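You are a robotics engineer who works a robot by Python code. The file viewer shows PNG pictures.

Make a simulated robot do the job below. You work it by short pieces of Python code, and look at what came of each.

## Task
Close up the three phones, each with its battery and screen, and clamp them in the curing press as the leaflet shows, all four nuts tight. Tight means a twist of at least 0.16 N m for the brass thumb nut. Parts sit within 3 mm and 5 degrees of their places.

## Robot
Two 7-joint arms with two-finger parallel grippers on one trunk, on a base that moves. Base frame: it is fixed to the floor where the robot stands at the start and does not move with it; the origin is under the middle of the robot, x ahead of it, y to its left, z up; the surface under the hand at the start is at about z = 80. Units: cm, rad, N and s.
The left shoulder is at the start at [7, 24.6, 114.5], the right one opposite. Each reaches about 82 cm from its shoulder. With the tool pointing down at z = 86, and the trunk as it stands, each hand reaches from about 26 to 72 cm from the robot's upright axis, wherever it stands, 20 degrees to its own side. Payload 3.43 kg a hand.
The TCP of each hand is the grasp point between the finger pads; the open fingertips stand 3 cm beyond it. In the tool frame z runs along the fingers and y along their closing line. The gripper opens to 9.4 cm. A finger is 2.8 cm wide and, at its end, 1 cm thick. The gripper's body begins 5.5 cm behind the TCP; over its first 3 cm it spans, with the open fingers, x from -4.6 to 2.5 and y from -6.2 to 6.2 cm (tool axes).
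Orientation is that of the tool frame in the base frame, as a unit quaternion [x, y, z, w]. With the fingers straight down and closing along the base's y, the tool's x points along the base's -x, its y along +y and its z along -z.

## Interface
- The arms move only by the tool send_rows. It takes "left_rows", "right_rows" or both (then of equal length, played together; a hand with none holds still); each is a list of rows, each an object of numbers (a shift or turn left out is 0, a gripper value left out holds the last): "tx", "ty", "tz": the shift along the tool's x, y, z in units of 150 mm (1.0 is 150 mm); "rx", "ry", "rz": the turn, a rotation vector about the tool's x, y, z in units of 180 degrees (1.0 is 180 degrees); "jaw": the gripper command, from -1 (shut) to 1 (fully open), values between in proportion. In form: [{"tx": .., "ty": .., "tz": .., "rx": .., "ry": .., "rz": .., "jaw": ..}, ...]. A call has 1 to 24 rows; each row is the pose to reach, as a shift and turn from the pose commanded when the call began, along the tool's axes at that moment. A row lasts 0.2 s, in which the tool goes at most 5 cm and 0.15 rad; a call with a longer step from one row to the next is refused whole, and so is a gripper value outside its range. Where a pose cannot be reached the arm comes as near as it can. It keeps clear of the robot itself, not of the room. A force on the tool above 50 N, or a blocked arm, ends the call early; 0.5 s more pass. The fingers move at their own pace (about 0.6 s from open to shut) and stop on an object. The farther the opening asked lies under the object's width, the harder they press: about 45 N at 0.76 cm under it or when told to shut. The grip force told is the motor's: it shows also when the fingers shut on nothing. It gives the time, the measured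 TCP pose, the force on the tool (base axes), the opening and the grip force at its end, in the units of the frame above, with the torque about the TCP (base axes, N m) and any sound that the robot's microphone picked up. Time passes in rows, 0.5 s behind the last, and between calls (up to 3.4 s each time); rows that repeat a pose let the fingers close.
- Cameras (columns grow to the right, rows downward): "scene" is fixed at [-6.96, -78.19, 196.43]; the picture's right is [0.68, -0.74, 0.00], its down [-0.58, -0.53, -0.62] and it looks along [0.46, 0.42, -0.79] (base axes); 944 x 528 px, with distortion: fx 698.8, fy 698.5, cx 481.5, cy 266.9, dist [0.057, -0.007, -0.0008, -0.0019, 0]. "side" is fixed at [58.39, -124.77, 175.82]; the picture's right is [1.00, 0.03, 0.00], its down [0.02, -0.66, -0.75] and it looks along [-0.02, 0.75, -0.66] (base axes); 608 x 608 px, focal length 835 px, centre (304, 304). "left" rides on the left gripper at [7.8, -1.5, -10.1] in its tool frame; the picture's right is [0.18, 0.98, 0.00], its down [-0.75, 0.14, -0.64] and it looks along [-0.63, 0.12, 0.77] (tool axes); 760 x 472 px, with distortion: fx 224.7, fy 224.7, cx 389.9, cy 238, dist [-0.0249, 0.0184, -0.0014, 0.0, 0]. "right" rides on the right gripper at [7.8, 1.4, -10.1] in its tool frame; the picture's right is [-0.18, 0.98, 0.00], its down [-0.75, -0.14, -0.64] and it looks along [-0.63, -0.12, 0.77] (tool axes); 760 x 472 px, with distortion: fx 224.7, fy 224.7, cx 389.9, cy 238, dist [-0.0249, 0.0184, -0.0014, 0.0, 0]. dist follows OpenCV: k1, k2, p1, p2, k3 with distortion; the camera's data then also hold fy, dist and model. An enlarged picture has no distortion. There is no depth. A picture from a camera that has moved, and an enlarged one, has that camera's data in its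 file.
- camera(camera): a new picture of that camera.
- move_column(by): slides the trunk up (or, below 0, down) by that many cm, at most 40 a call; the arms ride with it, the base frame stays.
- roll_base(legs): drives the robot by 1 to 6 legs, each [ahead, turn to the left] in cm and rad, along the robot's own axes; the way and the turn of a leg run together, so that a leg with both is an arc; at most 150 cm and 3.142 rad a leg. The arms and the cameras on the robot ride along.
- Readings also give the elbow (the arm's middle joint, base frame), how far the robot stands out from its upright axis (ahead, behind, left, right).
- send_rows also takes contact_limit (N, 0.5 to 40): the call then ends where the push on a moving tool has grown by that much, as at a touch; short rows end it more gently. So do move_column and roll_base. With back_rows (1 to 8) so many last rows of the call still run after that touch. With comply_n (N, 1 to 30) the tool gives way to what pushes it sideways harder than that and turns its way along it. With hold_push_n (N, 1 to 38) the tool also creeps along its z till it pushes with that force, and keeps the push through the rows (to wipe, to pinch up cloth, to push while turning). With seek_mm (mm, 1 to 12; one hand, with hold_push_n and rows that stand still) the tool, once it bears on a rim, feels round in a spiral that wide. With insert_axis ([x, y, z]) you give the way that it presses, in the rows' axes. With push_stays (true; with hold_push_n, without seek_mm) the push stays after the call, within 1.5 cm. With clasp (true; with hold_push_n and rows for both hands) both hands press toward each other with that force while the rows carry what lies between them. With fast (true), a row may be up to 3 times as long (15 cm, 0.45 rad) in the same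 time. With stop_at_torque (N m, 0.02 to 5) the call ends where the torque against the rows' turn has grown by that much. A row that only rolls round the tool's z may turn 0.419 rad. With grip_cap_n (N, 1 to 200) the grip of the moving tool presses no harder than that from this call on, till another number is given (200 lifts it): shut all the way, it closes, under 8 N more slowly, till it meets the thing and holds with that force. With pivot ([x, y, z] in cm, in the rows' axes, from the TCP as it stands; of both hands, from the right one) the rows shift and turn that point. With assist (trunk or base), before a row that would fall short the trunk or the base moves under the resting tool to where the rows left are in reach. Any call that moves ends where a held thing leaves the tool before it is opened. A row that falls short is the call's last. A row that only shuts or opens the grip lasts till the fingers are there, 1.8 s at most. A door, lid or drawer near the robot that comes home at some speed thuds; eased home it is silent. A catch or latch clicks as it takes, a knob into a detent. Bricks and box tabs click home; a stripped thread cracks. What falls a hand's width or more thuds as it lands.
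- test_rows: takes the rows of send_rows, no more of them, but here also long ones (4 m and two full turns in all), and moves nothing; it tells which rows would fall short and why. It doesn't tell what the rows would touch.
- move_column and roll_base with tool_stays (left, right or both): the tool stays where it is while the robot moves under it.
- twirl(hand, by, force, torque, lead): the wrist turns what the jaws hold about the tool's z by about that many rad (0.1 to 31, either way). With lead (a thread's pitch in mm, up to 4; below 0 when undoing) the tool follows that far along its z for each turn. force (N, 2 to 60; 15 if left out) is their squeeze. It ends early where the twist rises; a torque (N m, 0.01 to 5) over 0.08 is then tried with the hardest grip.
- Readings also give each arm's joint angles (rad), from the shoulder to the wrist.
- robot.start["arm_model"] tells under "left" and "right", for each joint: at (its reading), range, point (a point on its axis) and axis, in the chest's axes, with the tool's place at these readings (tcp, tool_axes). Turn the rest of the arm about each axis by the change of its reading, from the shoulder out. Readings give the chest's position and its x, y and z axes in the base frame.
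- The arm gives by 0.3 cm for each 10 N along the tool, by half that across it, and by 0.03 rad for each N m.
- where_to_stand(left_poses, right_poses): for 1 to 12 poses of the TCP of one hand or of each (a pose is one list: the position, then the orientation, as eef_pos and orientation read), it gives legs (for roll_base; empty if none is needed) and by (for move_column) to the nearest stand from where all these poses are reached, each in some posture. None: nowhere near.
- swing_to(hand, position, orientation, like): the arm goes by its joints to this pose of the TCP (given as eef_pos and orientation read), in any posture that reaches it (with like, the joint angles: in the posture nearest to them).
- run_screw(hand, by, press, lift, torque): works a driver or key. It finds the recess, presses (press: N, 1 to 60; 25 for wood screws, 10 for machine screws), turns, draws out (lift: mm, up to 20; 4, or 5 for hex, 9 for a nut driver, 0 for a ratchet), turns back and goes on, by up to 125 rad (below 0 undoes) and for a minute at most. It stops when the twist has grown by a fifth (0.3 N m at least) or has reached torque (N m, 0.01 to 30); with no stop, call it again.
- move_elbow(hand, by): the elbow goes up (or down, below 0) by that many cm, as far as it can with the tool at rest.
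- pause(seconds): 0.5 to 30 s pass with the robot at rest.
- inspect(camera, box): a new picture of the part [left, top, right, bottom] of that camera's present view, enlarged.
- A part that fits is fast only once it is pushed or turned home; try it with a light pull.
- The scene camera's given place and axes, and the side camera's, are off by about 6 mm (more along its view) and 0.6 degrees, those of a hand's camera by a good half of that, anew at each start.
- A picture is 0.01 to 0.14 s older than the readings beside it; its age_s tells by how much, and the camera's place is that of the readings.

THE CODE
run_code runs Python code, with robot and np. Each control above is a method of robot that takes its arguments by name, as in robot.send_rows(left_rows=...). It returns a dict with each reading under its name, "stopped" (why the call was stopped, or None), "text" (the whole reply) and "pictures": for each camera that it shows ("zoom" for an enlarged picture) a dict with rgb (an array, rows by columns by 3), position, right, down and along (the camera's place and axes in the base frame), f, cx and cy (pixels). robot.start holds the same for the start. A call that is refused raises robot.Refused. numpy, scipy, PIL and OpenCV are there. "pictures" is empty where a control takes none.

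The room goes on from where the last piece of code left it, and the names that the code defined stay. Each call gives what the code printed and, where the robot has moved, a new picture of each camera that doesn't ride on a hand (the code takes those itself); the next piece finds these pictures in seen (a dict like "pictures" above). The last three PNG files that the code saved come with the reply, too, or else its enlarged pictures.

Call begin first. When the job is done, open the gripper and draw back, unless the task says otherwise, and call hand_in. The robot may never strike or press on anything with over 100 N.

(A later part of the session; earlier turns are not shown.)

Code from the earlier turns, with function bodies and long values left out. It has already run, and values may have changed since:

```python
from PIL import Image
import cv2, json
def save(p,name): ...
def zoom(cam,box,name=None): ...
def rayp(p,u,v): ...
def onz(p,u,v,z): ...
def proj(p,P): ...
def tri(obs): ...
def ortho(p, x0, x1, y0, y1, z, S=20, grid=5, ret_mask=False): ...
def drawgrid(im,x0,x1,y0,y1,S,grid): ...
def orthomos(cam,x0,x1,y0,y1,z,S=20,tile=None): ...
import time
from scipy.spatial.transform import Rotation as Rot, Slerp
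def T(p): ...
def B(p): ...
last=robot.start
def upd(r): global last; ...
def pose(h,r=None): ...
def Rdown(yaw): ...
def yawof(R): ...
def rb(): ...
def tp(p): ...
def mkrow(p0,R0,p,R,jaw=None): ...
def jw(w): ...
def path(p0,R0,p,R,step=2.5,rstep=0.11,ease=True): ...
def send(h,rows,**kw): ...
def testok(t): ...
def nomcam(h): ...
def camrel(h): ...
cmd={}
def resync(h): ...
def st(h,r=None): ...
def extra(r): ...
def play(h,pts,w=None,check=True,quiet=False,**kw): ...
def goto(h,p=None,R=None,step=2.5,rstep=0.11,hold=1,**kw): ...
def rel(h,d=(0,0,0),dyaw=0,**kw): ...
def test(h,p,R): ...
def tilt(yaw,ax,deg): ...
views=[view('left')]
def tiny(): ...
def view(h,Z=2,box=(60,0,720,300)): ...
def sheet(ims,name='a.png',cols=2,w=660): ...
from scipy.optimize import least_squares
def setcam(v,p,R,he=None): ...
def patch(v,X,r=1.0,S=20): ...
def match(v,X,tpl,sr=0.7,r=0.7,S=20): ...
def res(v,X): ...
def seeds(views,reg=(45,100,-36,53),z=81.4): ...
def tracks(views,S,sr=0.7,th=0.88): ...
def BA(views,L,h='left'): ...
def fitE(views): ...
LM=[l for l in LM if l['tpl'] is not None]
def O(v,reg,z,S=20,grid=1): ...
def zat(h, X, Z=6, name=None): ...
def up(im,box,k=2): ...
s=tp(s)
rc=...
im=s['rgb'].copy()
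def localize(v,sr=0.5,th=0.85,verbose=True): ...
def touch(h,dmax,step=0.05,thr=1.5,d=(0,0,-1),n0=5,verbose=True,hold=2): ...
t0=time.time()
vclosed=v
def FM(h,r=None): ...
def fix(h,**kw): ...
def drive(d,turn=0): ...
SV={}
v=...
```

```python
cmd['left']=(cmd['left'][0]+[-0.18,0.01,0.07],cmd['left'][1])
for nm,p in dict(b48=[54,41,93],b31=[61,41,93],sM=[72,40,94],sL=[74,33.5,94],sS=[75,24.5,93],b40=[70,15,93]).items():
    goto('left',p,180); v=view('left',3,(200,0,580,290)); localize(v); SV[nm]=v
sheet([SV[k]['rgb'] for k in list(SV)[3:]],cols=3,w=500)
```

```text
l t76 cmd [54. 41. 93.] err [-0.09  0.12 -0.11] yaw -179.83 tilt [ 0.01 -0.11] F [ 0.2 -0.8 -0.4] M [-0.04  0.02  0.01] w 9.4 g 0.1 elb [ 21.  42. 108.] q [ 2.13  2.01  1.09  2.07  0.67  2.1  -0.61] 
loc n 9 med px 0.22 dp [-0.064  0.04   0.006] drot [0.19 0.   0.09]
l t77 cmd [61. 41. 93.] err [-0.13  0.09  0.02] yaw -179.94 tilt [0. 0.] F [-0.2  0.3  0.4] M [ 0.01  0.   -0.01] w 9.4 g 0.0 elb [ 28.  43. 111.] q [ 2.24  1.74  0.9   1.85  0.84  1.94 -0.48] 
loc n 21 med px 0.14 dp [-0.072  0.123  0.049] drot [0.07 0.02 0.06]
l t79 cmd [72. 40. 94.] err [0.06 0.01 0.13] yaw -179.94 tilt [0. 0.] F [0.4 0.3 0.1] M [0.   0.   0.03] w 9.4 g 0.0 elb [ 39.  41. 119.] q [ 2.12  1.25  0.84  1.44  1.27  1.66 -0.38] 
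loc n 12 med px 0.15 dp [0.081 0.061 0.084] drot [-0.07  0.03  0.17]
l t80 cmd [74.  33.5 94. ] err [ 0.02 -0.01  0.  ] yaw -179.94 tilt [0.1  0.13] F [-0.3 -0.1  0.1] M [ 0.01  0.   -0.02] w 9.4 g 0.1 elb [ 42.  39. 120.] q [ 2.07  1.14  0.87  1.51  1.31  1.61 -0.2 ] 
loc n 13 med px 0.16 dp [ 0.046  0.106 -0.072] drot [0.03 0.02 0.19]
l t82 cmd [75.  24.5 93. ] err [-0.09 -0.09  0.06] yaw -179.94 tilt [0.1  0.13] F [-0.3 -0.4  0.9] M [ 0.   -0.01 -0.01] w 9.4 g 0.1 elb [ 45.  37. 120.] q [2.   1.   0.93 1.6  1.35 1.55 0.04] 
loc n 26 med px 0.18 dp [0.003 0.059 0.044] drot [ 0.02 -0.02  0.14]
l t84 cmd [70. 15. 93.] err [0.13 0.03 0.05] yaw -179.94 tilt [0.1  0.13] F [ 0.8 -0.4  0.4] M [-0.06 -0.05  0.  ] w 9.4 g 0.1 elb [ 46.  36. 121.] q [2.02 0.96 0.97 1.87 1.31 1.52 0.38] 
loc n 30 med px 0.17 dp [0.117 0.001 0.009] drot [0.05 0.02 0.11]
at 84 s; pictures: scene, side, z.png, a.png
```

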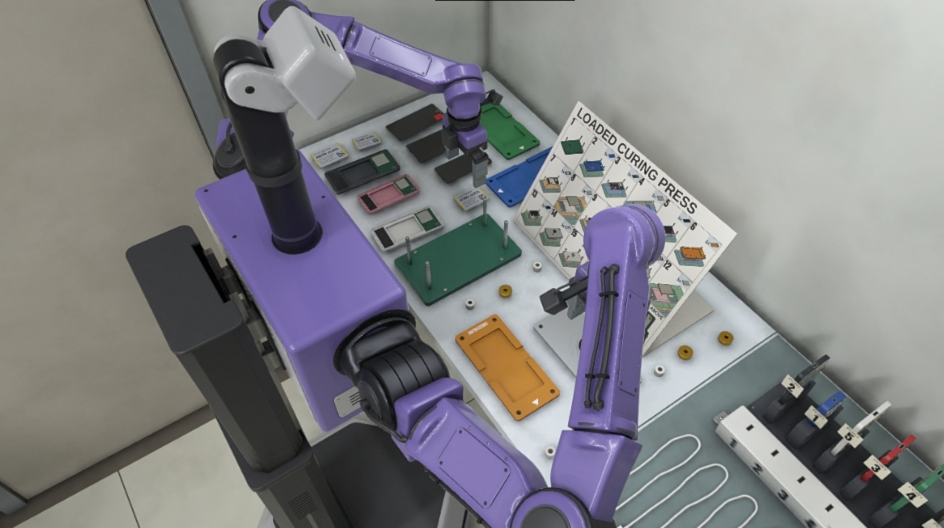

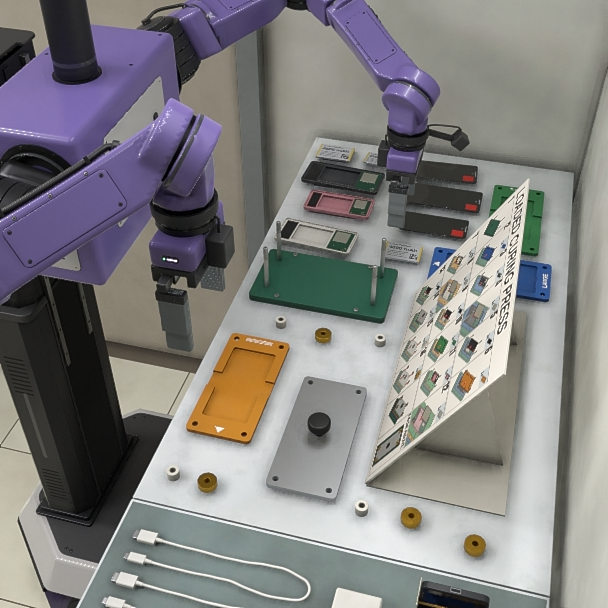

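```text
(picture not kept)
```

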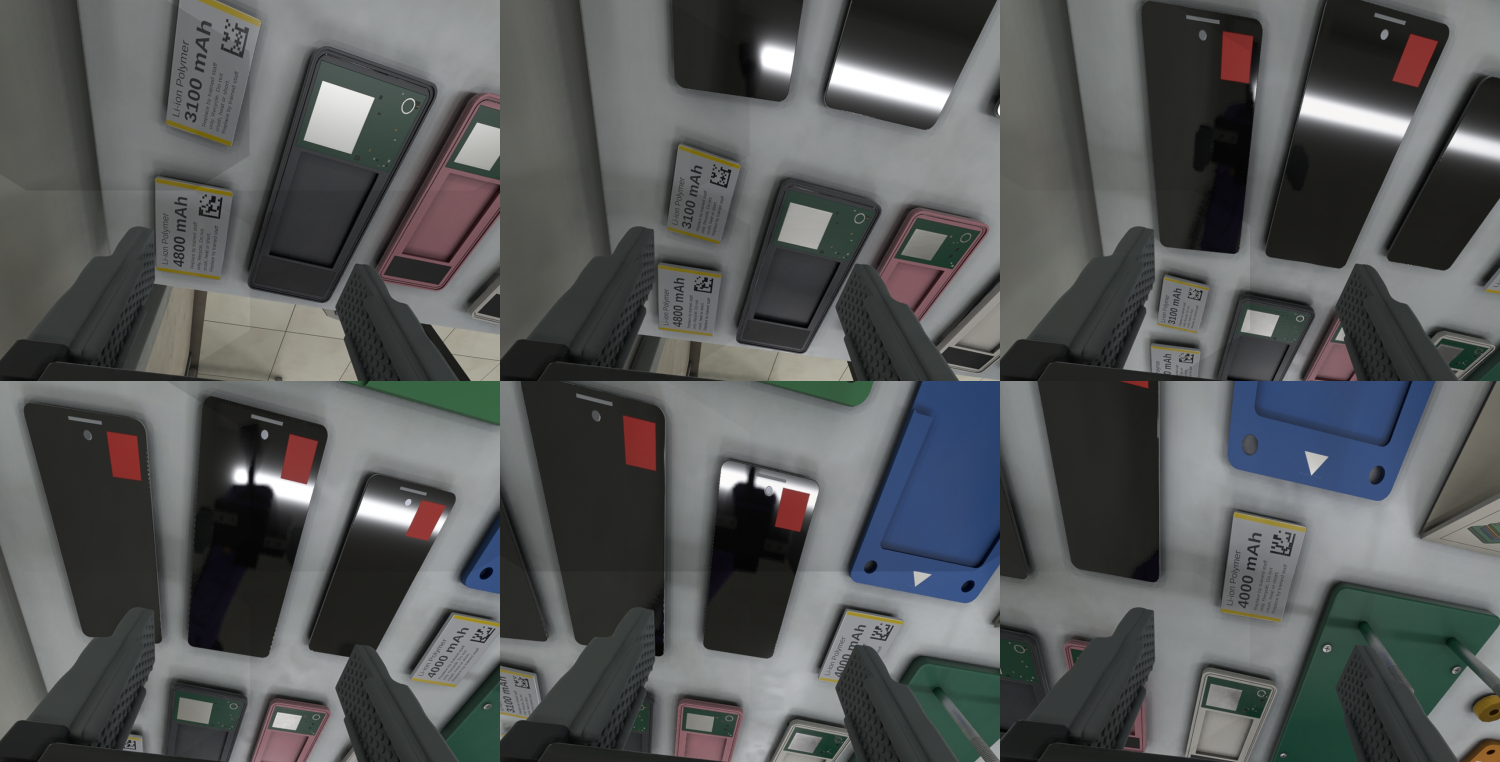

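```python
from scipy.ndimage import gaussian_filter1d, map_coordinates
def oR(x): return Rot.from_euler('ZXY',[x[3],x[4],x[5]],degrees=True).as_matrix()
def Oobj(v,x,hl,hw,dz=0,S=50,c=(0,0)):
    H=int(2*hl*S);W=int(2*hw*S)
    yy,xx=np.meshgrid(c[1]+hw-(np.arange(W)+.5)/S,c[0]+hl-(np.arange(H)+.5)/S)
    P=np.stack([xx,yy,np.full_like(xx,dz)],-1).reshape(-1,3)@oR(x).T+np.array(x[:3])
    q=proj(v,P).reshape(H,W,2).astype(np.float32)
    return cv2.remap(v['rgb'],q[...,0],q[...,1],cv2.INTER_CUBIC)
def rect(L_,W_,z=0,c=(0,0),m=0.7,n=14,sides='tblr'):
    P=[];N=[]
    for s in sides:
        if s in 'tb':
            g=1 if s=='t' else -1
            for y in np.linspace(-W_/2+m,W_/2-m,max(3,n*2//3)): P.append([c[0]+g*L_/2,c[1]+y,z]);N.append([g,0,0])
        else:
            g=1 if s=='l' else -1
            for x in np.linspace(-L_/2+m,L_/2-m,n): P.append([c[0]+x,c[1]+g*W_/2,z]);N.append([0,g,0])
    return np.array(P,float),np.array(N,float)
def circ(r,c=(0,0),z=0,n=16):
    a=np.arange(n)*2*np.pi/n; N=np.stack([np.cos(a),np.sin(a),0*a],1); return N*r+[c[0],c[1],z],N
FE=dict(lum=lambda c:np.log(c.mean(-1)+8),green=lambda c:np.log(c[...,1]+8)-np.log(c[...,0]+8),blue=lambda c:np.log(c[...,2]+8)-np.log(c[...,0]+8),
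        yel=lambda c:np.log(c[...,0]+8)-np.log(c[...,2]+8),red=lambda c:np.log(c[...,0]+8)-np.log(c[...,1]+8))
def detect(v,P,N,Z,fe,pol,sr,tl=0.06):
    Tn=np.cross(Z,N); s=np.arange(-sr-.06,sr+.0601,0.01); ts=np.linspace(-tl,tl,5)
    Q=P[:,None,None]+N[:,None,None]*s[None,:,None,None]+Tn[:,None,None]*ts[None,None,:,None]
    q=proj(v,Q.reshape(-1,3)).reshape(len(P),-1,2).astype(np.float32); H,W=v['rgb'].shape[:2]
    ok=(q[...,0].min(1)>3)&(q[...,0].max(1)<W-4)&(q[...,1].min(1)>5)&(q[...,1].max(1)<H-4)&((P-v['position'])@v['along']>1)
    c=cv2.remap(v['rgb'],q[...,0],q[...,1],cv2.INTER_CUBIC).astype(float).reshape(len(P),len(s),5,3).mean(2)
    if fe=='any': g=np.linalg.norm(gaussian_filter1d(np.log(c+8),1.5,axis=1,order=1),axis=-1)
    else:
        f_=c.mean(-1)/(c.mean((1,2))[:,None]+8) if fe=='lum' else FE[fe](c)
        g=gaussian_filter1d(f_,1.5,axis=1,order=1); g=abs(g) if pol==0 else -pol*g   # pol +1: inside higher
    w=np.exp(-.5*(s/(sr*1.0))**2); k=(g*w)[:,5:-5].argmax(1)+5; i=np.arange(len(P))
    for _ in range(2): k=np.clip(k+np.argmax(np.stack([g[i,k-1],g[i,k],g[i,k+1]],1),1)-1,2,len(s)-3)
    a,b,d=g[i,k-1],g[i,k],g[i,k+1]; off=np.clip((a-d)/(2*(a-2*b+d)-1e-12),-1,1)
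    return s[k]+off*.01,b,ok&(b>0.008)
def fit(vs,model,x0,sig,srs=(0.4,0.15,0.07),verbose=True,occ=None):
    x0=np.array(x0,float); sig=np.array(sig,float); fr=sig>0; x=x0.copy()
    for sr in srs:
        obs=[]; R=oR(x)
        for v in vs:
            for gi,(P,N,fe,pol,mode) in enumerate(model(x[6:])):
                Pw=P@R.T+x[:3];Nw=N@R.T; d,stg,ok=detect(v,Pw,Nw,R[:,2],fe,pol,sr)
                to=v['position']-Pw; fc=(to*Nw).sum(1)/abs(to@R[:,2])
                if mode=='far': ok&=fc<0.03
                if mode=='near': ok&=fc>0.03
                if occ is not None: ok&=~occ(v,Pw)
                if ok.any():
                    Y=Pw+Nw*d[:,None]; a=proj(v,Y); t=proj(v,Y+np.cross(R[:,2],Nw)*.01)-a; n=np.stack([-t[:,1],t[:,0]],1); n/=np.linalg.norm(n,axis=1,keepdims=True)
                    n*=np.sign(((proj(v,Y+Nw*.01)-a)*n).sum(1))[:,None]
                    obs.append((v,gi,ok,a[ok],n[ok]))
        def fun(y):
            z=x.copy(); z[fr]=y; R=oR(z); M=model(z[6:])
            e=[((proj(v,M[gi][0][ok]@R.T+z[:3])-a)*n).sum(1)/(v['f']/1100) for v,gi,ok,a,n in obs]
            return np.concatenate(e+[(y-x0[fr])/sig[fr]])
        s=least_squares(fun,x[fr],loss='soft_l1' if sr>.2 else 'cauchy',f_scale=1.0,x_scale=sig[fr]); x[fr]=s.x
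    e=fun(s.x)[:-fr.sum()]
    if verbose: print(x.round(3),'n',len(e),'inl %.2f'%(abs(e)<1.5).mean(),'med %.2f'%np.median(abs(e)))
    global lastobs; lastobs=obs
    return x
def overlay(v,model,x,hl,hw,S=40,dz=0,c=(0,0)):
    im=Oobj(v,x,hl,hw,dz,S,c); R=oR(x); o=R.T@(v['position']-x[:3])
    for P,N,fe,pol,mode in model(x[6:]):
        Q=o+(P-o)*((dz-o[2])/(P[:,2]-o[2]))[:,None]
        for q in Q: cv2.circle(im,(int(((c[1]+hw-q[1])*S-.5)*16),int(((c[0]+hl-q[0])*S-.5)*16)),14,(255,0,255) if mode!='near' else (0,255,255),-1,cv2.LINE_AA,4)
    return im
def mscreen(d): return [(*rect(d[0],d[1]),'lum',-1,'far'),(*rect(d[0],d[1],z=-d[2]),'lum',-1,'near')]
def mscreen(d): return [(*rect(d[0],d[1]),'lum',-1,'all')]
def mbat(d): return [(*rect(d[0],d[1],sides='tb',m=.4),'yel',1,'all'),(*rect(d[0]-2*d[2],d[1],sides='tb',m=.4),'yel',-1,'all')]+[(*rect(d[2],d[1],c=(g*(d[0]-d[2])/2,0),sides='lr',m=.12,n=4),'yel',1,'all') for g in (1,-1)]
OB={}
allv=list(SV.values())
OB['b48']=fit([SV['b48'],SV['b31'],views[7],views[5]],mbat,[51,44.85,81.23,0,0,0,7.4,5.3,.35],[1,1,.2,3,0,0,.5,.5,.1])
OB['b31']=fit([SV['b48'],SV['b31'],views[7],views[8]],mbat,[60.7,44.5,81.23,-7,0,0,5.8,4.3,.35],[1,1,.2,3,0,0,.5,.5,.1])
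OB['b40']=fit([SV['b40'],vclosed,views[10],views[11]],mbat,[71,14.7,81.23,0,0,0,6.6,4.7,.35],[1,1,.2,3,0,0,.5,.5,.1])
ims=[O(SV['sM'],(65,86,36,50),81.04,30,1),O(SV['sL'],(65,86,27,41),81.04,30,1),O(SV['sS'],(65,86,18,32),81.04,30,1)]
Image.fromarray(np.hstack(ims)).save('a.png')
Image.fromarray(np.hstack([overlay(SV[k],mbat,OB[k],4.2,3.2,60) for k in ('b48','b40','b31')])).save('b.png')
```

```text
[50.931 45.242 81.232 -0.08   0.     0.     7.325  5.23   0.201] n 208 inl 0.90 med 0.34
[60.714 44.797 81.243 -6.872  0.     0.     5.929  4.038  0.167] n 196 inl 0.94 med 0.33
[71.181 14.628 81.239 -0.091  0.     0.     6.655  4.645  0.224] n 196 inl 0.82 med 0.58
at 84 s; pictures: a.png, b.png
```

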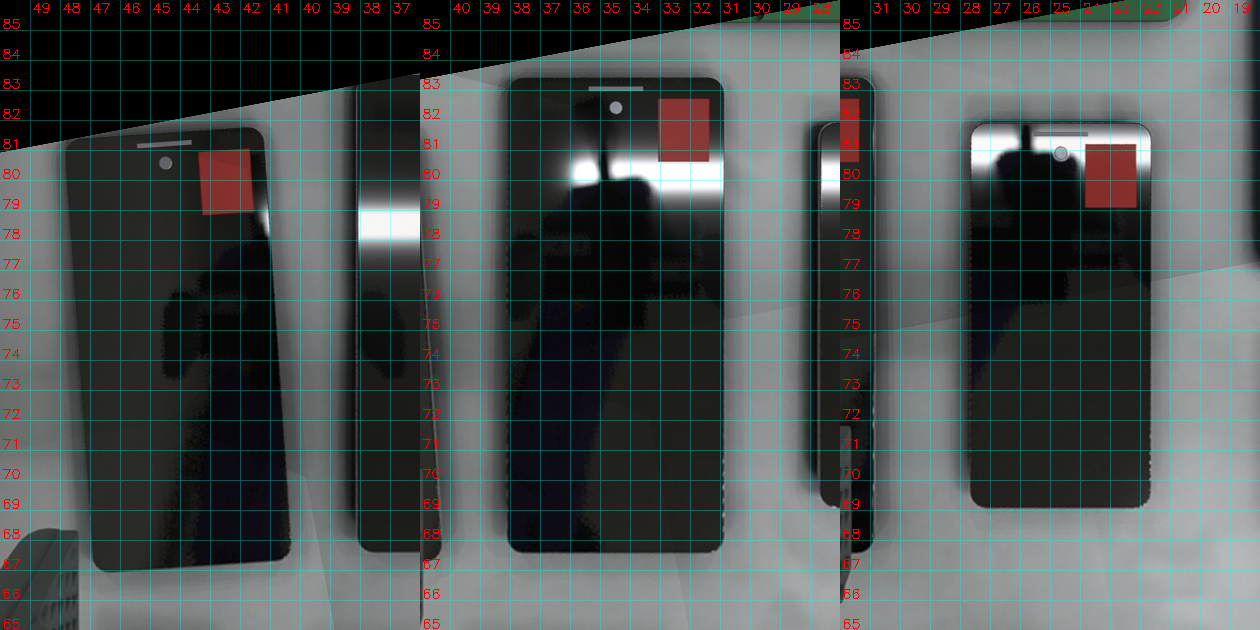

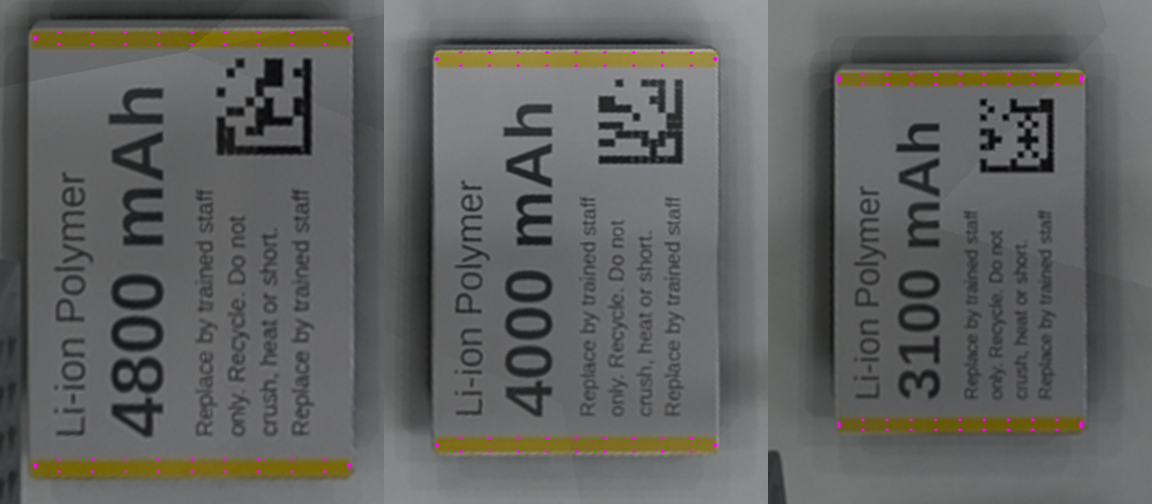

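```python
def _lin(a,b): return lambda c:(c[...,a]-c[...,b])/(c.mean((1,2))[:,None]+8)
FE.update(green=_lin(1,0),blue=_lin(2,0),yel=_lin(0,2),red=_lin(0,1))
OB['b48']=fit([SV['b48'],SV['b31'],views[7],views[5]],mbat,[51,45.2,81.23,0,0,0,7.4,5.3,.28],[1,1,.2,3,0,0,.5,.5,.1],srs=(.15,.07))
OB['b31']=fit([SV['b48'],SV['b31'],views[7],views[8]],mbat,[60.7,44.8,81.23,-7,0,0,6,4.1,.22],[1,1,.2,3,0,0,.5,.5,.1],srs=(.15,.07))
OB['b40']=fit([SV['b40'],vclosed,views[10],views[11]],mbat,[71.2,14.6,81.23,0,0,0,6.7,4.7,.25],[1,1,.2,3,0,0,.5,.5,.1],srs=(.15,.07))
def mscreen(d): return [(*rect(d[0],d[1]),'lum',-1,'far'),(*rect(2.1,1.7,c=(d[0]/2-d[2],-d[1]/2+d[3]),m=.2,n=6),'red',1,'all')]
sv=[SV[k] for k in ('sM','sL','sS','b31','b40')]+[views[8],views[2],views[3]]
for k,x0 in dict(sM=[74.35,44.05,81.04,3.8,0,0,14.5,6.6],sL=[75.5,34.5,81.04,0,0,0,15.8,7.2],sS=[75.5,24.65,81.04,0,0,0,12.8,6.0]).items():
    OB[k]=fit(sv,mscreen,x0+[1.75,1.35],[1,1,.2,3,0,0,.5,.5,.2,.2],srs=(.25,.1,.06))
def mphone(d): # L,W, pcb L,W,cx, blk L,cx
    return [(*rect(d[2],d[3],c=(d[4],0),m=.3,n=8),'green',1,'all')]
for k,x0 in dict(black=[55.05,36.0,81.36,-3.6],pink=[56.5,26.3,81.36,-.4],white=[54.7,15,81.36,-5.5]).items(): OB[k]=np.array(x0+[0,0.])
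Image.fromarray(np.hstack([drawgrid((Oobj(SV[k],OB[k],8.8,4.6,0,55).astype(float)*g).clip(0,255).astype(np.uint8),-8.8,8.8,-4.6,4.6,55,1) for k,g in (('black',2.),('white',1.2),('pink',1.4))])).save('a.png')
```

```text
[50.937 45.238 81.237 -0.054  0.     0.     7.397  5.28   0.274] n 208 inl 0.88 med 0.39
[60.717 44.795 81.245 -6.75   0.     0.     6.01   4.084  0.231] n 196 inl 0.98 med 0.35
[71.173 14.626 81.226 -0.072  0.     0.     6.695  4.693  0.262] n 196 inl 1.00 med 0.30
[74.343 44.041 81.048  3.865  0.     0.    14.497  6.616  1.809  1.355] n 184 inl 0.88 med 0.38
[75.505 34.461 81.085 -0.035  0.     0.    15.816  7.205  1.745  1.355] n 277 inl 0.87 med 0.44
[75.501 24.643 81.079 -0.027  0.     0.    12.819  5.989  1.763  1.339] n 258 inl 0.88 med 0.45
at 84 s; pictures: a.png
```

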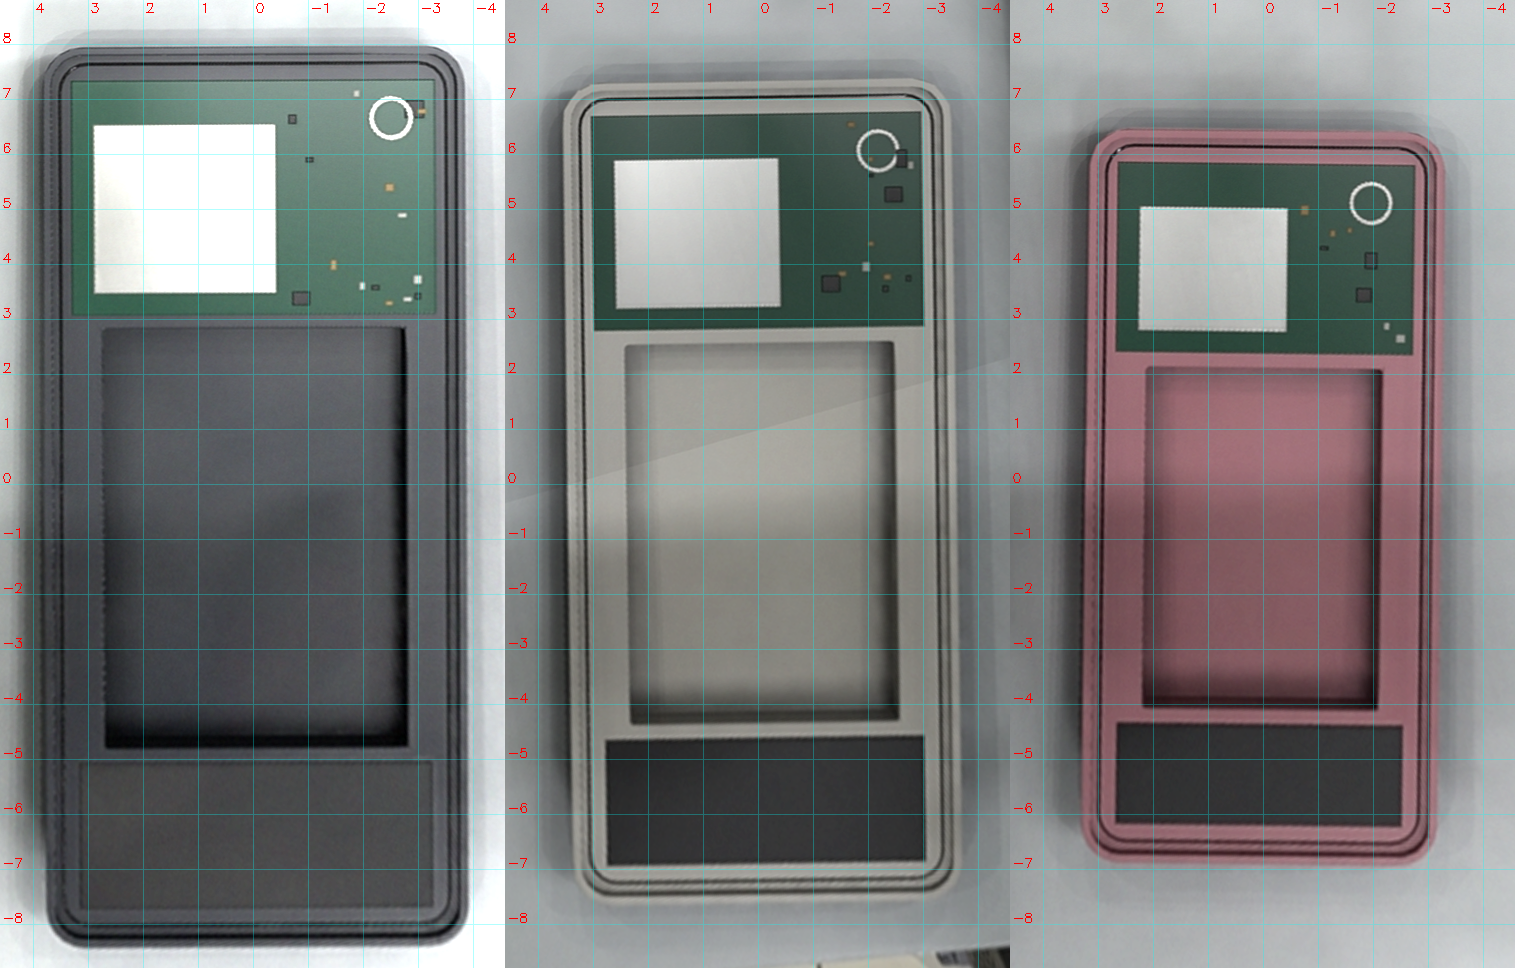

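```python
import inspect as _i
def detect(v,P,N,Z,fe,pol,sr,tl=0.06):
    Tn=np.cross(Z,N); s=np.arange(-sr-.06,sr+.0601,0.01); ts=np.linspace(-tl,tl,5)
    Q=P[:,None,None]+N[:,None,None]*s[None,:,None,None]+Tn[:,None,None]*ts[None,None,:,None]
    q=proj(v,Q.reshape(-1,3)).reshape(len(P),-1,2).astype(np.float32); H,W=v['rgb'].shape[:2]
    ok=(q[...,0].min(1)>3)&(q[...,0].max(1)<W-4)&(q[...,1].min(1)>5)&(q[...,1].max(1)<H-4)&((P-v['position'])@v['along']>1)
    c=cv2.remap(v['rgb'],q[...,0],q[...,1],cv2.INTER_CUBIC).astype(float).reshape(len(P),len(s),5,3).mean(2)
    cn=c/(c.mean((1,2))[:,None,None]+8)
    if fe=='any': g=np.linalg.norm(gaussian_filter1d(cn,1.5,axis=1,order=1),axis=-1)
    elif fe=='line': g=3*gaussian_filter1d(cn.mean(-1),2.0,axis=1,order=2)
    else:
        f_=cn.mean(-1) if fe=='lum' else FE[fe](c)
        g=gaussian_filter1d(f_,1.5,axis=1,order=1); g=abs(g) if pol==0 else -pol*g
    w=np.exp(-.5*(s/(sr*1.0))**2); k=(g*w)[:,5:-5].argmax(1)+5; i=np.arange(len(P))
    for _ in range(2): k=np.clip(k+np.argmax(np.stack([g[i,k-1],g[i,k],g[i,k+1]],1),1)-1,2,len(s)-3)
    a,b,d=g[i,k-1],g[i,k],g[i,k+1]; off=np.clip((a-d)/(2*(a-2*b+d)-1e-12),-1,1)
    return s[k]+off*.01,b,ok&(b>0.008)
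def mphone(d): # 0,1 line L,W; 2,3,4 pcb L,W,cx ; 5,6,7 bay L,W,cx ; 8,9,10 blk L,W,cx
    return [(*rect(d[0],d[1]),'line',0,'all'),(*rect(d[2],d[3],c=(d[4],0),m=.3,n=8),'green',1,'all'),(*rect(d[5],d[6],c=(d[7],0),m=.4,n=10),'lum',-1,'all'),(*rect(d[8],d[9],c=(d[10],0),m=.3,n=6),'lum',-1,'all')]
def corr(x,dx,dy,dyaw):
    x=np.array(x[:6],float); x[:3]+=oR(x)@[dx,dy,0]; x[3]+=dyaw; return list(x)
init=dict(black=corr(OB['black'],-.17,-.03,.25)+[15.62,7.0,4.25,6.6,5.4,7.65,5.5,-.8,2.65,6.4,-6.2],
 white=corr(OB['white'],-.07,-.06,.7)+[14.3,6.4,3.9,6.0,4.88,6.95,4.9,-.8,2.25,5.8,-5.7],
 pink=corr(OB['pink'],-.16,.05,-.6)+[12.6,5.8,3.45,5.4,4.25,6.15,4.3,-.8,1.85,5.2,-5.1])
vv=dict(black=[SV['black'],SV['b48'],SV['b31'],SV['pink'],views[5]],white=[SV['white'],views[1],views[3],views[6],views[11],views[12]],pink=[SV['pink'],views[1],views[5],views[6],views[2]])
for k in init:
    OB[k]=fit(vv[k],mphone,init[k],[1,1,.2,3,0,0]+[.2]*11,srs=(.1,.06,.05))
Image.fromarray(np.hstack([(overlay(SV[k],mphone,OB[k],8.5,4.2,55).astype(float)*g).clip(0,255).astype(np.uint8) for k,g in (('black',2.),('white',1.2),('pink',1.4))])).save('a.png')
def prof(v,x,axis,lo,hi,at,dz=0,half=.5):
    s=np.arange(lo,hi,.01); t=np.linspace(at-half,at+half,21)
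    P=np.zeros((len(s),21,3)); P[...,axis]=s[:,None]; P[...,1-axis]=t[None]; P[...,2]=dz
    q=proj(v,P.reshape(-1,3)@oR(x).T+x[:3]).reshape(len(s),21,2).astype(np.float32)
    c=cv2.remap(v['rgb'],q[...,0],q[...,1],cv2.INTER_CUBIC).astype(float).mean(1); return s,c
def peaks(s,c,th=.6):
    g=gaussian_filter1d(c,1,axis=0,order=1); m=np.linalg.norm(g,axis=1)/1.73
    return [(round(s[i],2),round(float(g[i].mean()),1)) for i in range(2,len(s)-2) if m[i]>m[i-1] and m[i]>=m[i+1] and m[i]>th]
for k,hw in (('white',3.5),('pink',3.2)):
  for v in vv[k]:
    o=oR(OB[k]).T@(v['position']-OB[k][:3]); print(k,o.round(1))
    print('   L',peaks(*prof(v,OB[k],1,hw-.45,hw+.7,2)),'\n   R',peaks(*prof(v,OB[k],1,-hw-.7,-hw+.45,2)))
```

```text
[54.864 35.984 81.363 -3.366  0.     0.    15.671  7.02   4.267  6.622  5.397  7.66   5.549 -0.79   2.687  6.442 -6.202] n 544 inl 0.94 med 0.28
[54.607 14.945 81.364 -4.673  0.     0.    14.237  6.415  3.867  5.976  4.868  6.914  4.913 -0.802  2.287  5.801 -5.665] n 676 inl 1.00 med 0.22
[56.313 26.311 81.365 -1.106  0.     0.    12.633  5.811  3.429  5.378  4.287  6.214  4.313 -0.804  1.839  5.196 -5.091] n 620 inl 1.00 med 0.21
white [ 7.3  2.2 21.5]
   L [(np.float64(3.11), 1.4), (np.float64(3.18), -20.6), (np.float64(3.24), 19.8), (np.float64(3.29), -3.3), (np.float64(3.38), 5.1), (np.float64(3.42), -0.7), (np.float64(3.46), 1.0), (np.float64(3.52), -16.7), (np.float64(3.59), 2.7), (np.float64(3.73), 0.8), (np.float64(3.76), 0.8), (np.float64(3.84), 2.7), (np.float64(3.96), 2.2), (np.float64(4.06), 1.4)] 
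   R [(np.float64(-4.12), -1.6), (np.float64(-3.78), -1.9), (np.float64(-3.61), -0.7), (np.float64(-3.55), 6.9), (np.float64(-3.47), 0.9), (np.float64(-3.4), -13.6), (np.float64(-3.35), 8.8), (np.float64(-3.23), -15.5), (np.float64(-3.17), 18.5), (np.float64(-3.11), -1.6)]
white [-2.  -2.8 26.3]
   L [(np.float64(3.08), 1.6), (np.float64(3.16), -8.3), (np.float64(3.25), 6.8), (np.float64(3.34), -2.9), (np.float64(3.42), 4.2), (np.float64(3.55), -6.7), (np.float64(3.69), 0.9), (np.float64(3.97), 1.5)] 
   R [(np.float64(-4.03), -0.9), (np.float64(-3.7), -0.8), (np.float64(-3.61), -0.7), (np.float64(-3.51), 6.2), (np.float64(-3.38), -3.9), (np.float64(-3.31), 1.5), (np.float64(-3.24), -8.4), (np.float64(-3.16), 9.8)]
white [ 7.   0.1 26.4]
   L [(np.float64(3.09), 1.8), (np.float64(3.17), -11.1), (np.float64(3.25), 10.3), (np.float64(3.32), -3.0), (np.float64(3.4), 4.0), (np.float64(3.54), -12.1), (np.float64(3.64), 1.9), (np.float64(3.79), 2.6), (np.float64(3.93), 1.8)] 
   R [(np.float64(-4.05), -2.3), (np.float64(-3.75), -2.5), (np.float64(-3.6), -1.1), (np.float64(-3.54), 8.9), (np.float64(-3.45), 0.8), (np.float64(-3.4), -11.2), (np.float64(-3.33), 4.3), (np.float64(-3.24), -16.5), (np.float64(-3.18), 19.6), (np.float64(-3.11), -1.2), (np.float64(-3.07), 0.8)]
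white [ 9.4 -4.6 28.3]
   L [(np.float64(3.08), 1.8), (np.float64(3.16), -10.1), (np.float64(3.25), 10.2), (np.float64(3.33), -4.4), (np.float64(3.42), 7.6), (np.float64(3.55), -6.2), (np.float64(3.65), 0.7), (np.float64(3.82), 0.6), (np.float64(3.87), 0.7), (np.float64(3.92), 0.7), (np.float64(4.09), 0.6)] 
   R [(np.float64(-4.15), -0.8), (np.float64(-3.76), -0.9), (np.float64(-3.64), -1.0), (np.float64(-3.51), 6.1), (np.float64(-3.4), -2.0), (np.float64(-3.25), -7.0), (np.float64(-3.15), 8.2)]
white [ 3.8  0.9 28.4]
   L [(np.float64(3.07), -1.0), (np.float64(3.11), 0.7), (np.float64(3.18), -17.5), (np.float64(3.24), 17.0), (np.float64(3.31), -3.8), (np.float64(3.38), 5.8), (np.float64(3.53), -12.9), (np.float64(3.6), 1.4), (np.float64(3.77), 3.8), (np.float64(3.91), -3.4), (np.float64(3.94), -3.6), (np.float64(3.99), -3.9), (np.float64(4.02), -3.9), (np.float64(4.04), -3.9), (np.float64(4.09), -4.3)] 
   R [(np.float64(-3.96), -1.1), (np.float64(-3.81), -0.9), (np.float64(-3.64), -1.1), (np.float64(-3.54), 6.7), (np.float64(-3.41), -6.9), (np.float64(-3.33), 4.7), (np.float64(-3.25), -9.5), (np.float64(-3.17), 11.2), (np.float64(-3.08), -1.7)]
white [11.8 -9.9 28.4]
   L [(np.float64(3.08), 0.8), (np.float64(3.16), -8.7), (np.float64(3.25), 8.5), (np.float64(3.35), -6.1), (np.float64(3.44), 6.4), (np.float64(3.57), -4.2), (np.float64(3.69), 0.8)] 
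   R [(np.float64(-4.0), -0.7), (np.float64(-3.95), -0.7), (np.float64(-3.9), -0.7), (np.float64(-3.71), -1.0), (np.float64(-3.61), 2.2), (np.float64(-3.48), 5.2), (np.float64(-3.36), -1.2), (np.float64(-3.24), -6.8), (np.float64(-3.15), 7.8)]
pink [ 7.6  1.8 20.4]
   L [(np.float64(2.81), 0.9), (np.float64(2.88), -14.3), (np.float64(2.93), 13.8), (np.float64(2.99), -2.0), (np.float64(3.08), 3.4), (np.float64(3.21), -9.9), (np.float64(3.28), 2.9), (np.float64(3.47), 0.8), (np.float64(3.55), 2.3), (np.float64(3.64), 2.0), (np.float64(3.74), 1.2)] 
   R [(np.float64(-3.78), -1.4), (np.float64(-3.51), -1.3), (np.float64(-3.42), -1.3), (np.float64(-3.25), 0.1), (np.float64(-3.16), 1.4), (np.float64(-3.1), -11.4), (np.float64(-3.05), 6.4), (np.float64(-2.94), -12.1), (np.float64(-2.87), 14.5), (np.float64(-2.81), -1.2)]
pink [ -3.7 -14.   26.3]
   L [(np.float64(2.86), -2.8), (np.float64(2.96), 2.6), (np.float64(3.06), -4.3), (np.float64(3.17), 4.9), (np.float64(3.29), -1.5)] 
   R [(np.float64(-3.86), -1.5), (np.float64(-3.63), -0.7), (np.float64(-3.54), -0.8), (np.float64(-3.42), 1.9), (np.float64(-3.15), 1.9), (np.float64(-2.95), -5.5), (np.float64(-2.85), 4.9)]
pink [ 7.3 -2.5 25.4]
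   L [(np.float64(2.78), 0.9), (np.float64(2.87), -8.6), (np.float64(2.94), 7.9), (np.float64(3.03), -2.5), (np.float64(3.11), 2.9), (np.float64(3.23), -4.0), (np.float64(3.33), 0.7), (np.float64(3.39), 0.6), (np.float64(3.44), 0.6), (np.float64(3.53), 0.7), (np.float64(3.58), 0.8), (np.float64(3.88), 1.3)] 
   R [(np.float64(-3.77), -1.1), (np.float64(-3.62), -0.7), (np.float64(-3.38), -0.7), (np.float64(-3.19), 1.3), (np.float64(-3.08), -1.9), (np.float64(-3.01), 1.0), (np.float64(-2.94), -6.6), (np.float64(-2.86), 7.3)]
pink [  7.6 -16.6  28.3]
   L [(np.float64(2.78), 0.6), (np.float64(2.86), -7.1), (np.float64(2.96), 6.4), (np.float64(3.06), -6.4), (np.float64(3.16), 6.8), (np.float64(3.28), -1.8), (np.float64(3.62), 0.8)] 
   R [(np.float64(-3.88), -0.7), (np.float64(-3.82), -0.7), (np.float64(-3.69), -1.3), (np.float64(-3.66), -1.4), (np.float64(-3.56), -1.0), (np.float64(-3.44), 3.2), (np.float64(-3.36), -0.6), (np.float64(-3.25), 1.5), (np.float64(-3.14), 2.3), (np.float64(-2.95), -7.9), (np.float64(-2.86), 6.9)]
pink [-0.4 -8.9 26.4]
   L [(np.float64(2.85), -4.0), (np.float64(2.96), 3.4), (np.float64(3.05), -2.9), (np.float64(3.15), 3.8), (np.float64(3.27), -3.1), (np.float64(3.41), 0.6), (np.float64(3.6), 0.8)] 
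   R [(np.float64(-3.87), -0.9), (np.float64(-3.32), 0.7), (np.float64(-3.19), 1.4), (np.float64(-3.05), -1.4), (np.float64(-2.94), -6.2), (np.float64(-2.86), 6.9)]
at 84 s; pictures: a.png
```

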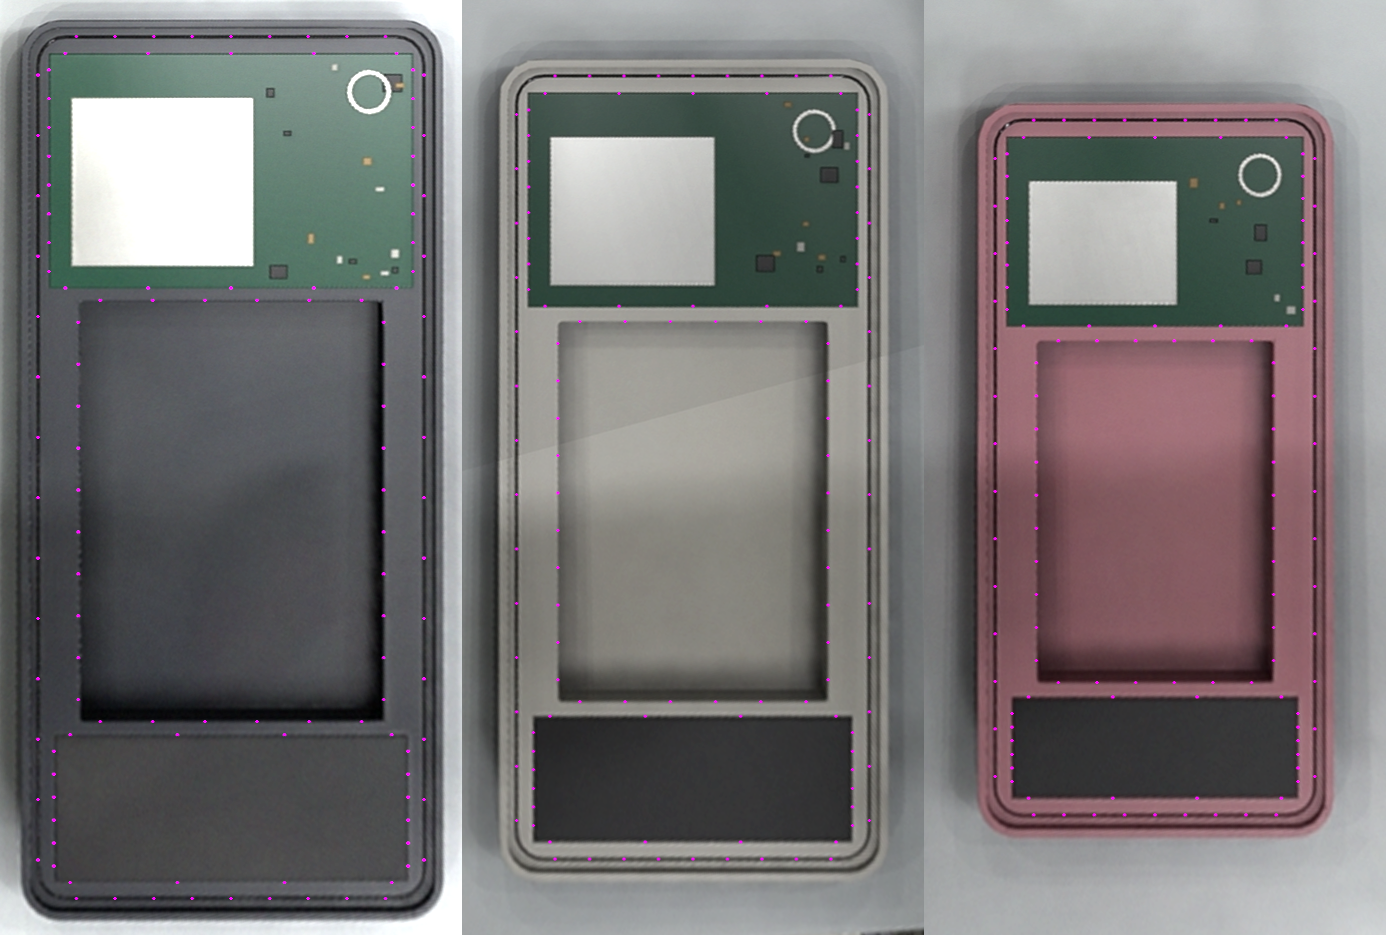

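```python
def mpress(d): # L,W, sx,sy,sr,sz
    return [(*rect(d[0],d[1],m=1.3),'green',1,'far')]+[(*circ(d[4],(a*d[2],b*d[3]),d[5],12),'green',-1,'all') for a in (1,-1) for b in (1,-1)]
pv=[views[i] for i in (0,1,6,7,9,10,11,12,13)]
OB['press']=fit(pv,mpress,[59.5,2.1,81.5,0,0,0,24,13.6,7.1,5.9,.36,.08],[1,1,.3,3,0,0,.5,.5,.3,.3,.1,.1],srs=(.3,.15,.08))
PX=OB['press']
def posts(x=None):
    x=PX if x is None else x
    return [np.array(x[:3])+oR(x)@[a*9.4,b*3.8,0] for a,b in ((1,1),(1,-1),(-1,1),(-1,-1))]
def postview(v,c,z0=81.5,z1=90.5,S=60,hw=1.):
    d=c[:2]-v['position'][:2]; d/=np.linalg.norm(d); n=np.array([d[1],-d[0],0])
    zz,ss=np.meshgrid(z1-(np.arange(int((z1-z0)*S))+.5)/S,-hw+(np.arange(int(2*hw*S))+.5)/S,indexing='ij')
    P=np.array([c[0],c[1],0])+ss[...,None]*n+zz[...,None]*np.array([0,0,1.])
    q=proj(v,P.reshape(-1,3)).reshape(*zz.shape,2).astype(np.float32)
    im=cv2.remap(v['rgb'],q[...,0],q[...,1],cv2.INTER_CUBIC)
    for z in np.arange(np.ceil(z0),z1): r=int((z1-z)*S); cv2.line(im,(0,r),(12,r),(255,255,0)); cv2.putText(im,'%d'%z,(0,r-2),0,.35,(255,255,0))
    for s in (-.3,.3): im[::6,int((s+hw)*S)]=(255,0,0)
    return im
ps=posts()
Image.fromarray(np.hstack([postview(views[i],ps[j]) for i,j in ((8,0),(8,1),(9,0),(9,1),(1,1),(0,0),(10,2),(10,3),(12,2),(12,3),(4,2),(6,2))])).save('a.png')
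def mtray(d): # L,W,pl,pw,hr
    return [(*rect(d[0],d[1],m=1.,sides='tb'),TF,1,'far')]+[(*rect(8,d[1],c=(g*5.8,0),m=.3,sides='lr',n=7),TF,1,'far') for g in (1,-1)]+[(*circ(d[4],(a*9.4,b*3.8),0,12),'any',0,'all') for a in (1,-1) for b in (1,-1)]
TF='yel'; OB['orange']=fit([views[i] for i in (0,6,7,12)],mtray,[52.7,-23.9,81.11,-90,0,0,21.2,10,15,7,.45],[1,1,.3,3,0,0,.3,.3,0,0,.1],srs=(.4,.15,.08))
TF='blue'; OB['blue']=fit([views[i] for i in (2,8,11,13)]+[SV['b40'],SV['sS']],mtray,[87.5,12.8,81.11,180,0,0,21.2,10,15,7,.45],[1,1,.3,3,0,0,.3,.3,0,0,.1],srs=(.5,.15,.08))
TF='green'; OB['green']=fit([views[i] for i in (2,3,13)],mtray,[90.5,30.5,81.11,-90,0,0,21.2,10,15,7,.45],[1,1,.3,3,0,0,.3,.3,0,0,.1],srs=(.8,.4,.15,.08))
Image.fromarray(np.hstack([overlay(v,mtray,OB[k],11.5,6,35) for k,v in (('orange',views[6]),('blue',views[2]),('green',views[3]))])).save('b.png')
```

```text
[59.427  2.103 81.381 -0.066  0.     0.    24.001 13.584  7.017  5.915  0.399  0.271] n 670 inl 0.97 med 0.49
[ 52.737 -23.88   81.092 -90.433   0.      0.     21.2    10.006  15.      7.      0.474] n 123 inl 0.80 med 0.59
[ 87.297  12.858  81.108 180.316   0.      0.     21.196  10.007  15.      7.      0.443] n 323 inl 0.98 med 0.40
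[ 89.634  30.281  81.787 -90.175   0.      0.     21.395   9.668  15.      7.      0.306] n 102 inl 0.72 med 0.65
at 84 s; pictures: a.png, b.png
```

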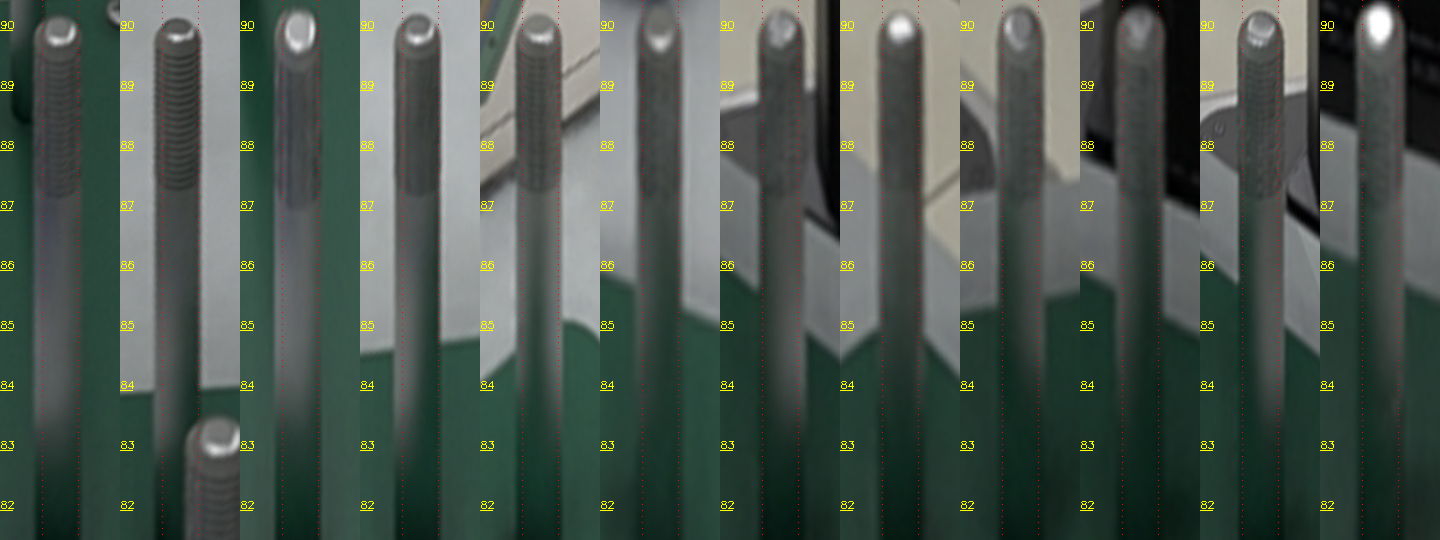

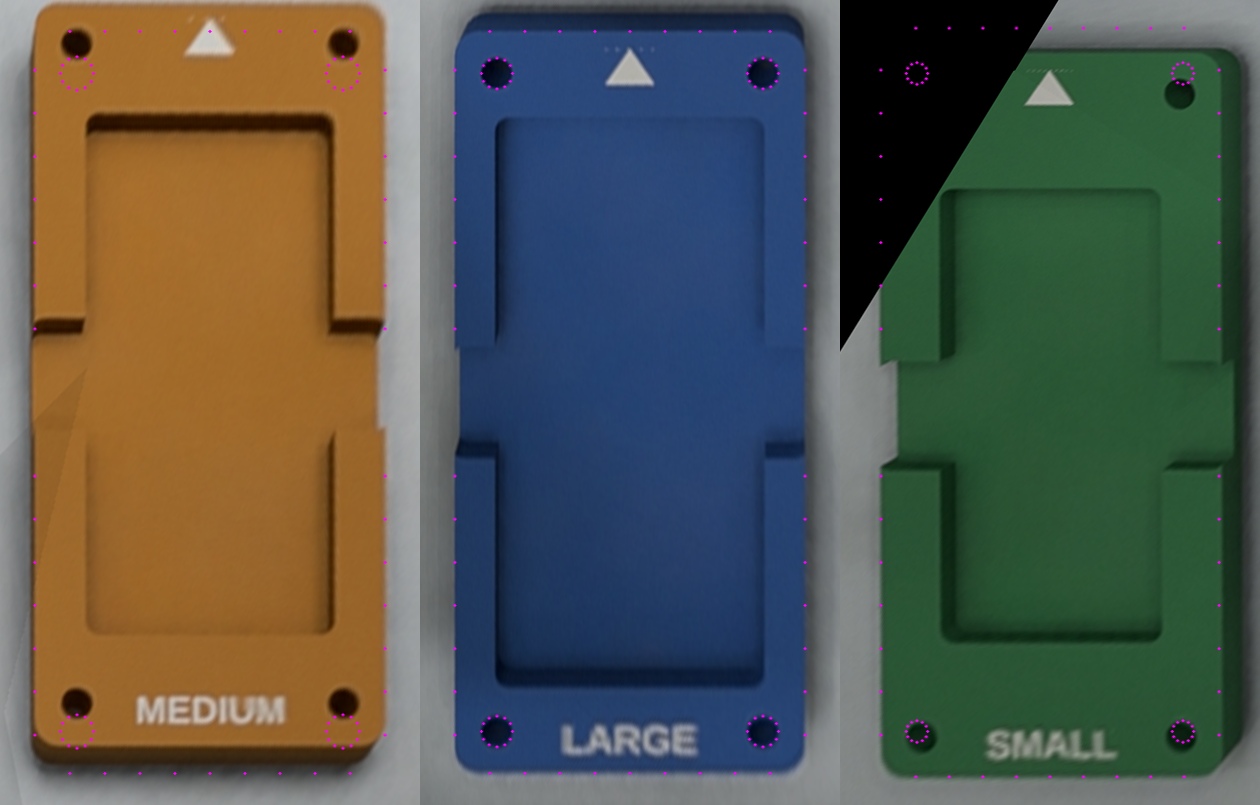

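```python
def mtray(d): # L,W,pl,pw,hr,depth
    out=[(*rect(d[0],d[1],m=1.,sides='tb'),TF,1,'far')]+[(*rect(8,d[1],c=(g*5.8,0),m=.3,sides='lr',n=7),TF,1,'far') for g in (1,-1)]+[(*circ(d[4],(a*9.4,b*3.8),0,12),'any',0,'all') for a in (1,-1) for b in (1,-1)]
    for z,pol,mode in ((0,-1,'all'),(-d[5],1,'far')):
        out+=[(*rect(d[2],d[3],z,m=.7,sides='tb'),'lum',pol,mode)]+[(*rect(d[2]/2-2,d[3],z,c=(g*(d[2]/4+.7),0),m=.1,sides='lr',n=6),'lum',pol,mode) for g in (1,-1)]
    return out
sg=[1,1,.3,3,0,0,.1,.1,.3,.3,.1,.2]
TF='yel'; OB['orange']=fit([views[i] for i in (0,6,7,12)],mtray,[52.7,-24.7,81.11,-90,0,0,21.2,10,15,7.1,.45,.5],sg,srs=(.2,.12,.08))
TF='blue'; OB['blue']=fit([views[i] for i in (2,8,11,13)]+[SV['b40'],SV['sS']],mtray,[87.3,12.86,81.11,180.3,0,0,21.2,10,16.3,7.7,.45,.5],sg,srs=(.2,.12,.08))
TF='green'; OB['green']=fit([views[i] for i in (2,3,13)],mtray,[90.2,30.5,81.11,-90,0,0,21.2,10,13.3,6.5,.45,.5],[1,1,0,3,0,0,0,0,.3,.3,0,.2],srs=(.5,.3,.15,.08))
Image.fromarray(np.hstack([overlay(v,mtray,OB[k],11.5,6,30) for k,v in (('orange',views[6]),('blue',views[2]),('green',views[3]))])).save('b.png')
def fitpost(vs,c,zs=np.arange(87.6,89.5,.15)):
    A=[];b=[];rs=[]
    for v in vs:
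        d=c[:2]-v['position'][:2]; D=np.linalg.norm(d)
        if D<4: continue
        d/=D; n=np.array([d[1],-d[0],0]); P=np.array([[c[0],c[1],z] for z in zs]); e=[]
        for g in (1,-1):
            N=np.tile(n*g,(len(P),1)); o,stg,ok=detect(v,P+N*.39,N,np.array([d[0],d[1],0]),'any',0,.12)
            if ok.sum()>6 and np.std(o[ok])<.03: e.append(np.median(o[ok]))
        if len(e)==2: A.append(n[:2]);b.append((e[0]-e[1])/2);rs.append(.39+(e[0]+e[1])/2)
    A=np.array(A);b=np.array(b); x=np.linalg.lstsq(A,b,rcond=None)[0]; print('post',(c[:2]+x).round(3),'d',x.round(3),'res',(A@x-b).round(2),'r %.3f'%np.median(rs)); return c[:2]+x
pp=[fitpost(views+allv,c) for c in posts()]; print(np.mean(pp,0))
```

```text
[ 52.738 -24.67   81.113 -90.396   0.      0.     21.175   9.997  14.888   7.095   0.43    0.367] n 446 inl 0.95 med 0.33
[ 87.298  12.856  81.104 180.319   0.      0.     21.2    10.009  16.299   7.703   0.443   0.379] n 575 inl 0.96 med 0.34
[ 90.338  31.067  81.11  -90.018   0.      0.     21.2    10.     13.31    6.487   0.45    0.385] n 218 inl 0.99 med 0.36
post [68.865  5.903] d [0.034 0.011] res [ 0.01 -0.01  0.01  0.   -0.  ] r 0.391
post [68.854 -1.711] d [ 0.032 -0.003] res [-0.01 -0.01  0.01  0.01  0.    0.02] r 0.389
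post [50.037  5.932] d [0.006 0.017] res [-0.   -0.    0.   -0.    0.01] r 0.389
post [50.012 -1.692] d [-0.011 -0.006] res [ 0.01 -0.   -0.01  0.  ] r 0.389
[59.44201773  2.10806568]
at 84 s; pictures: b.png
```

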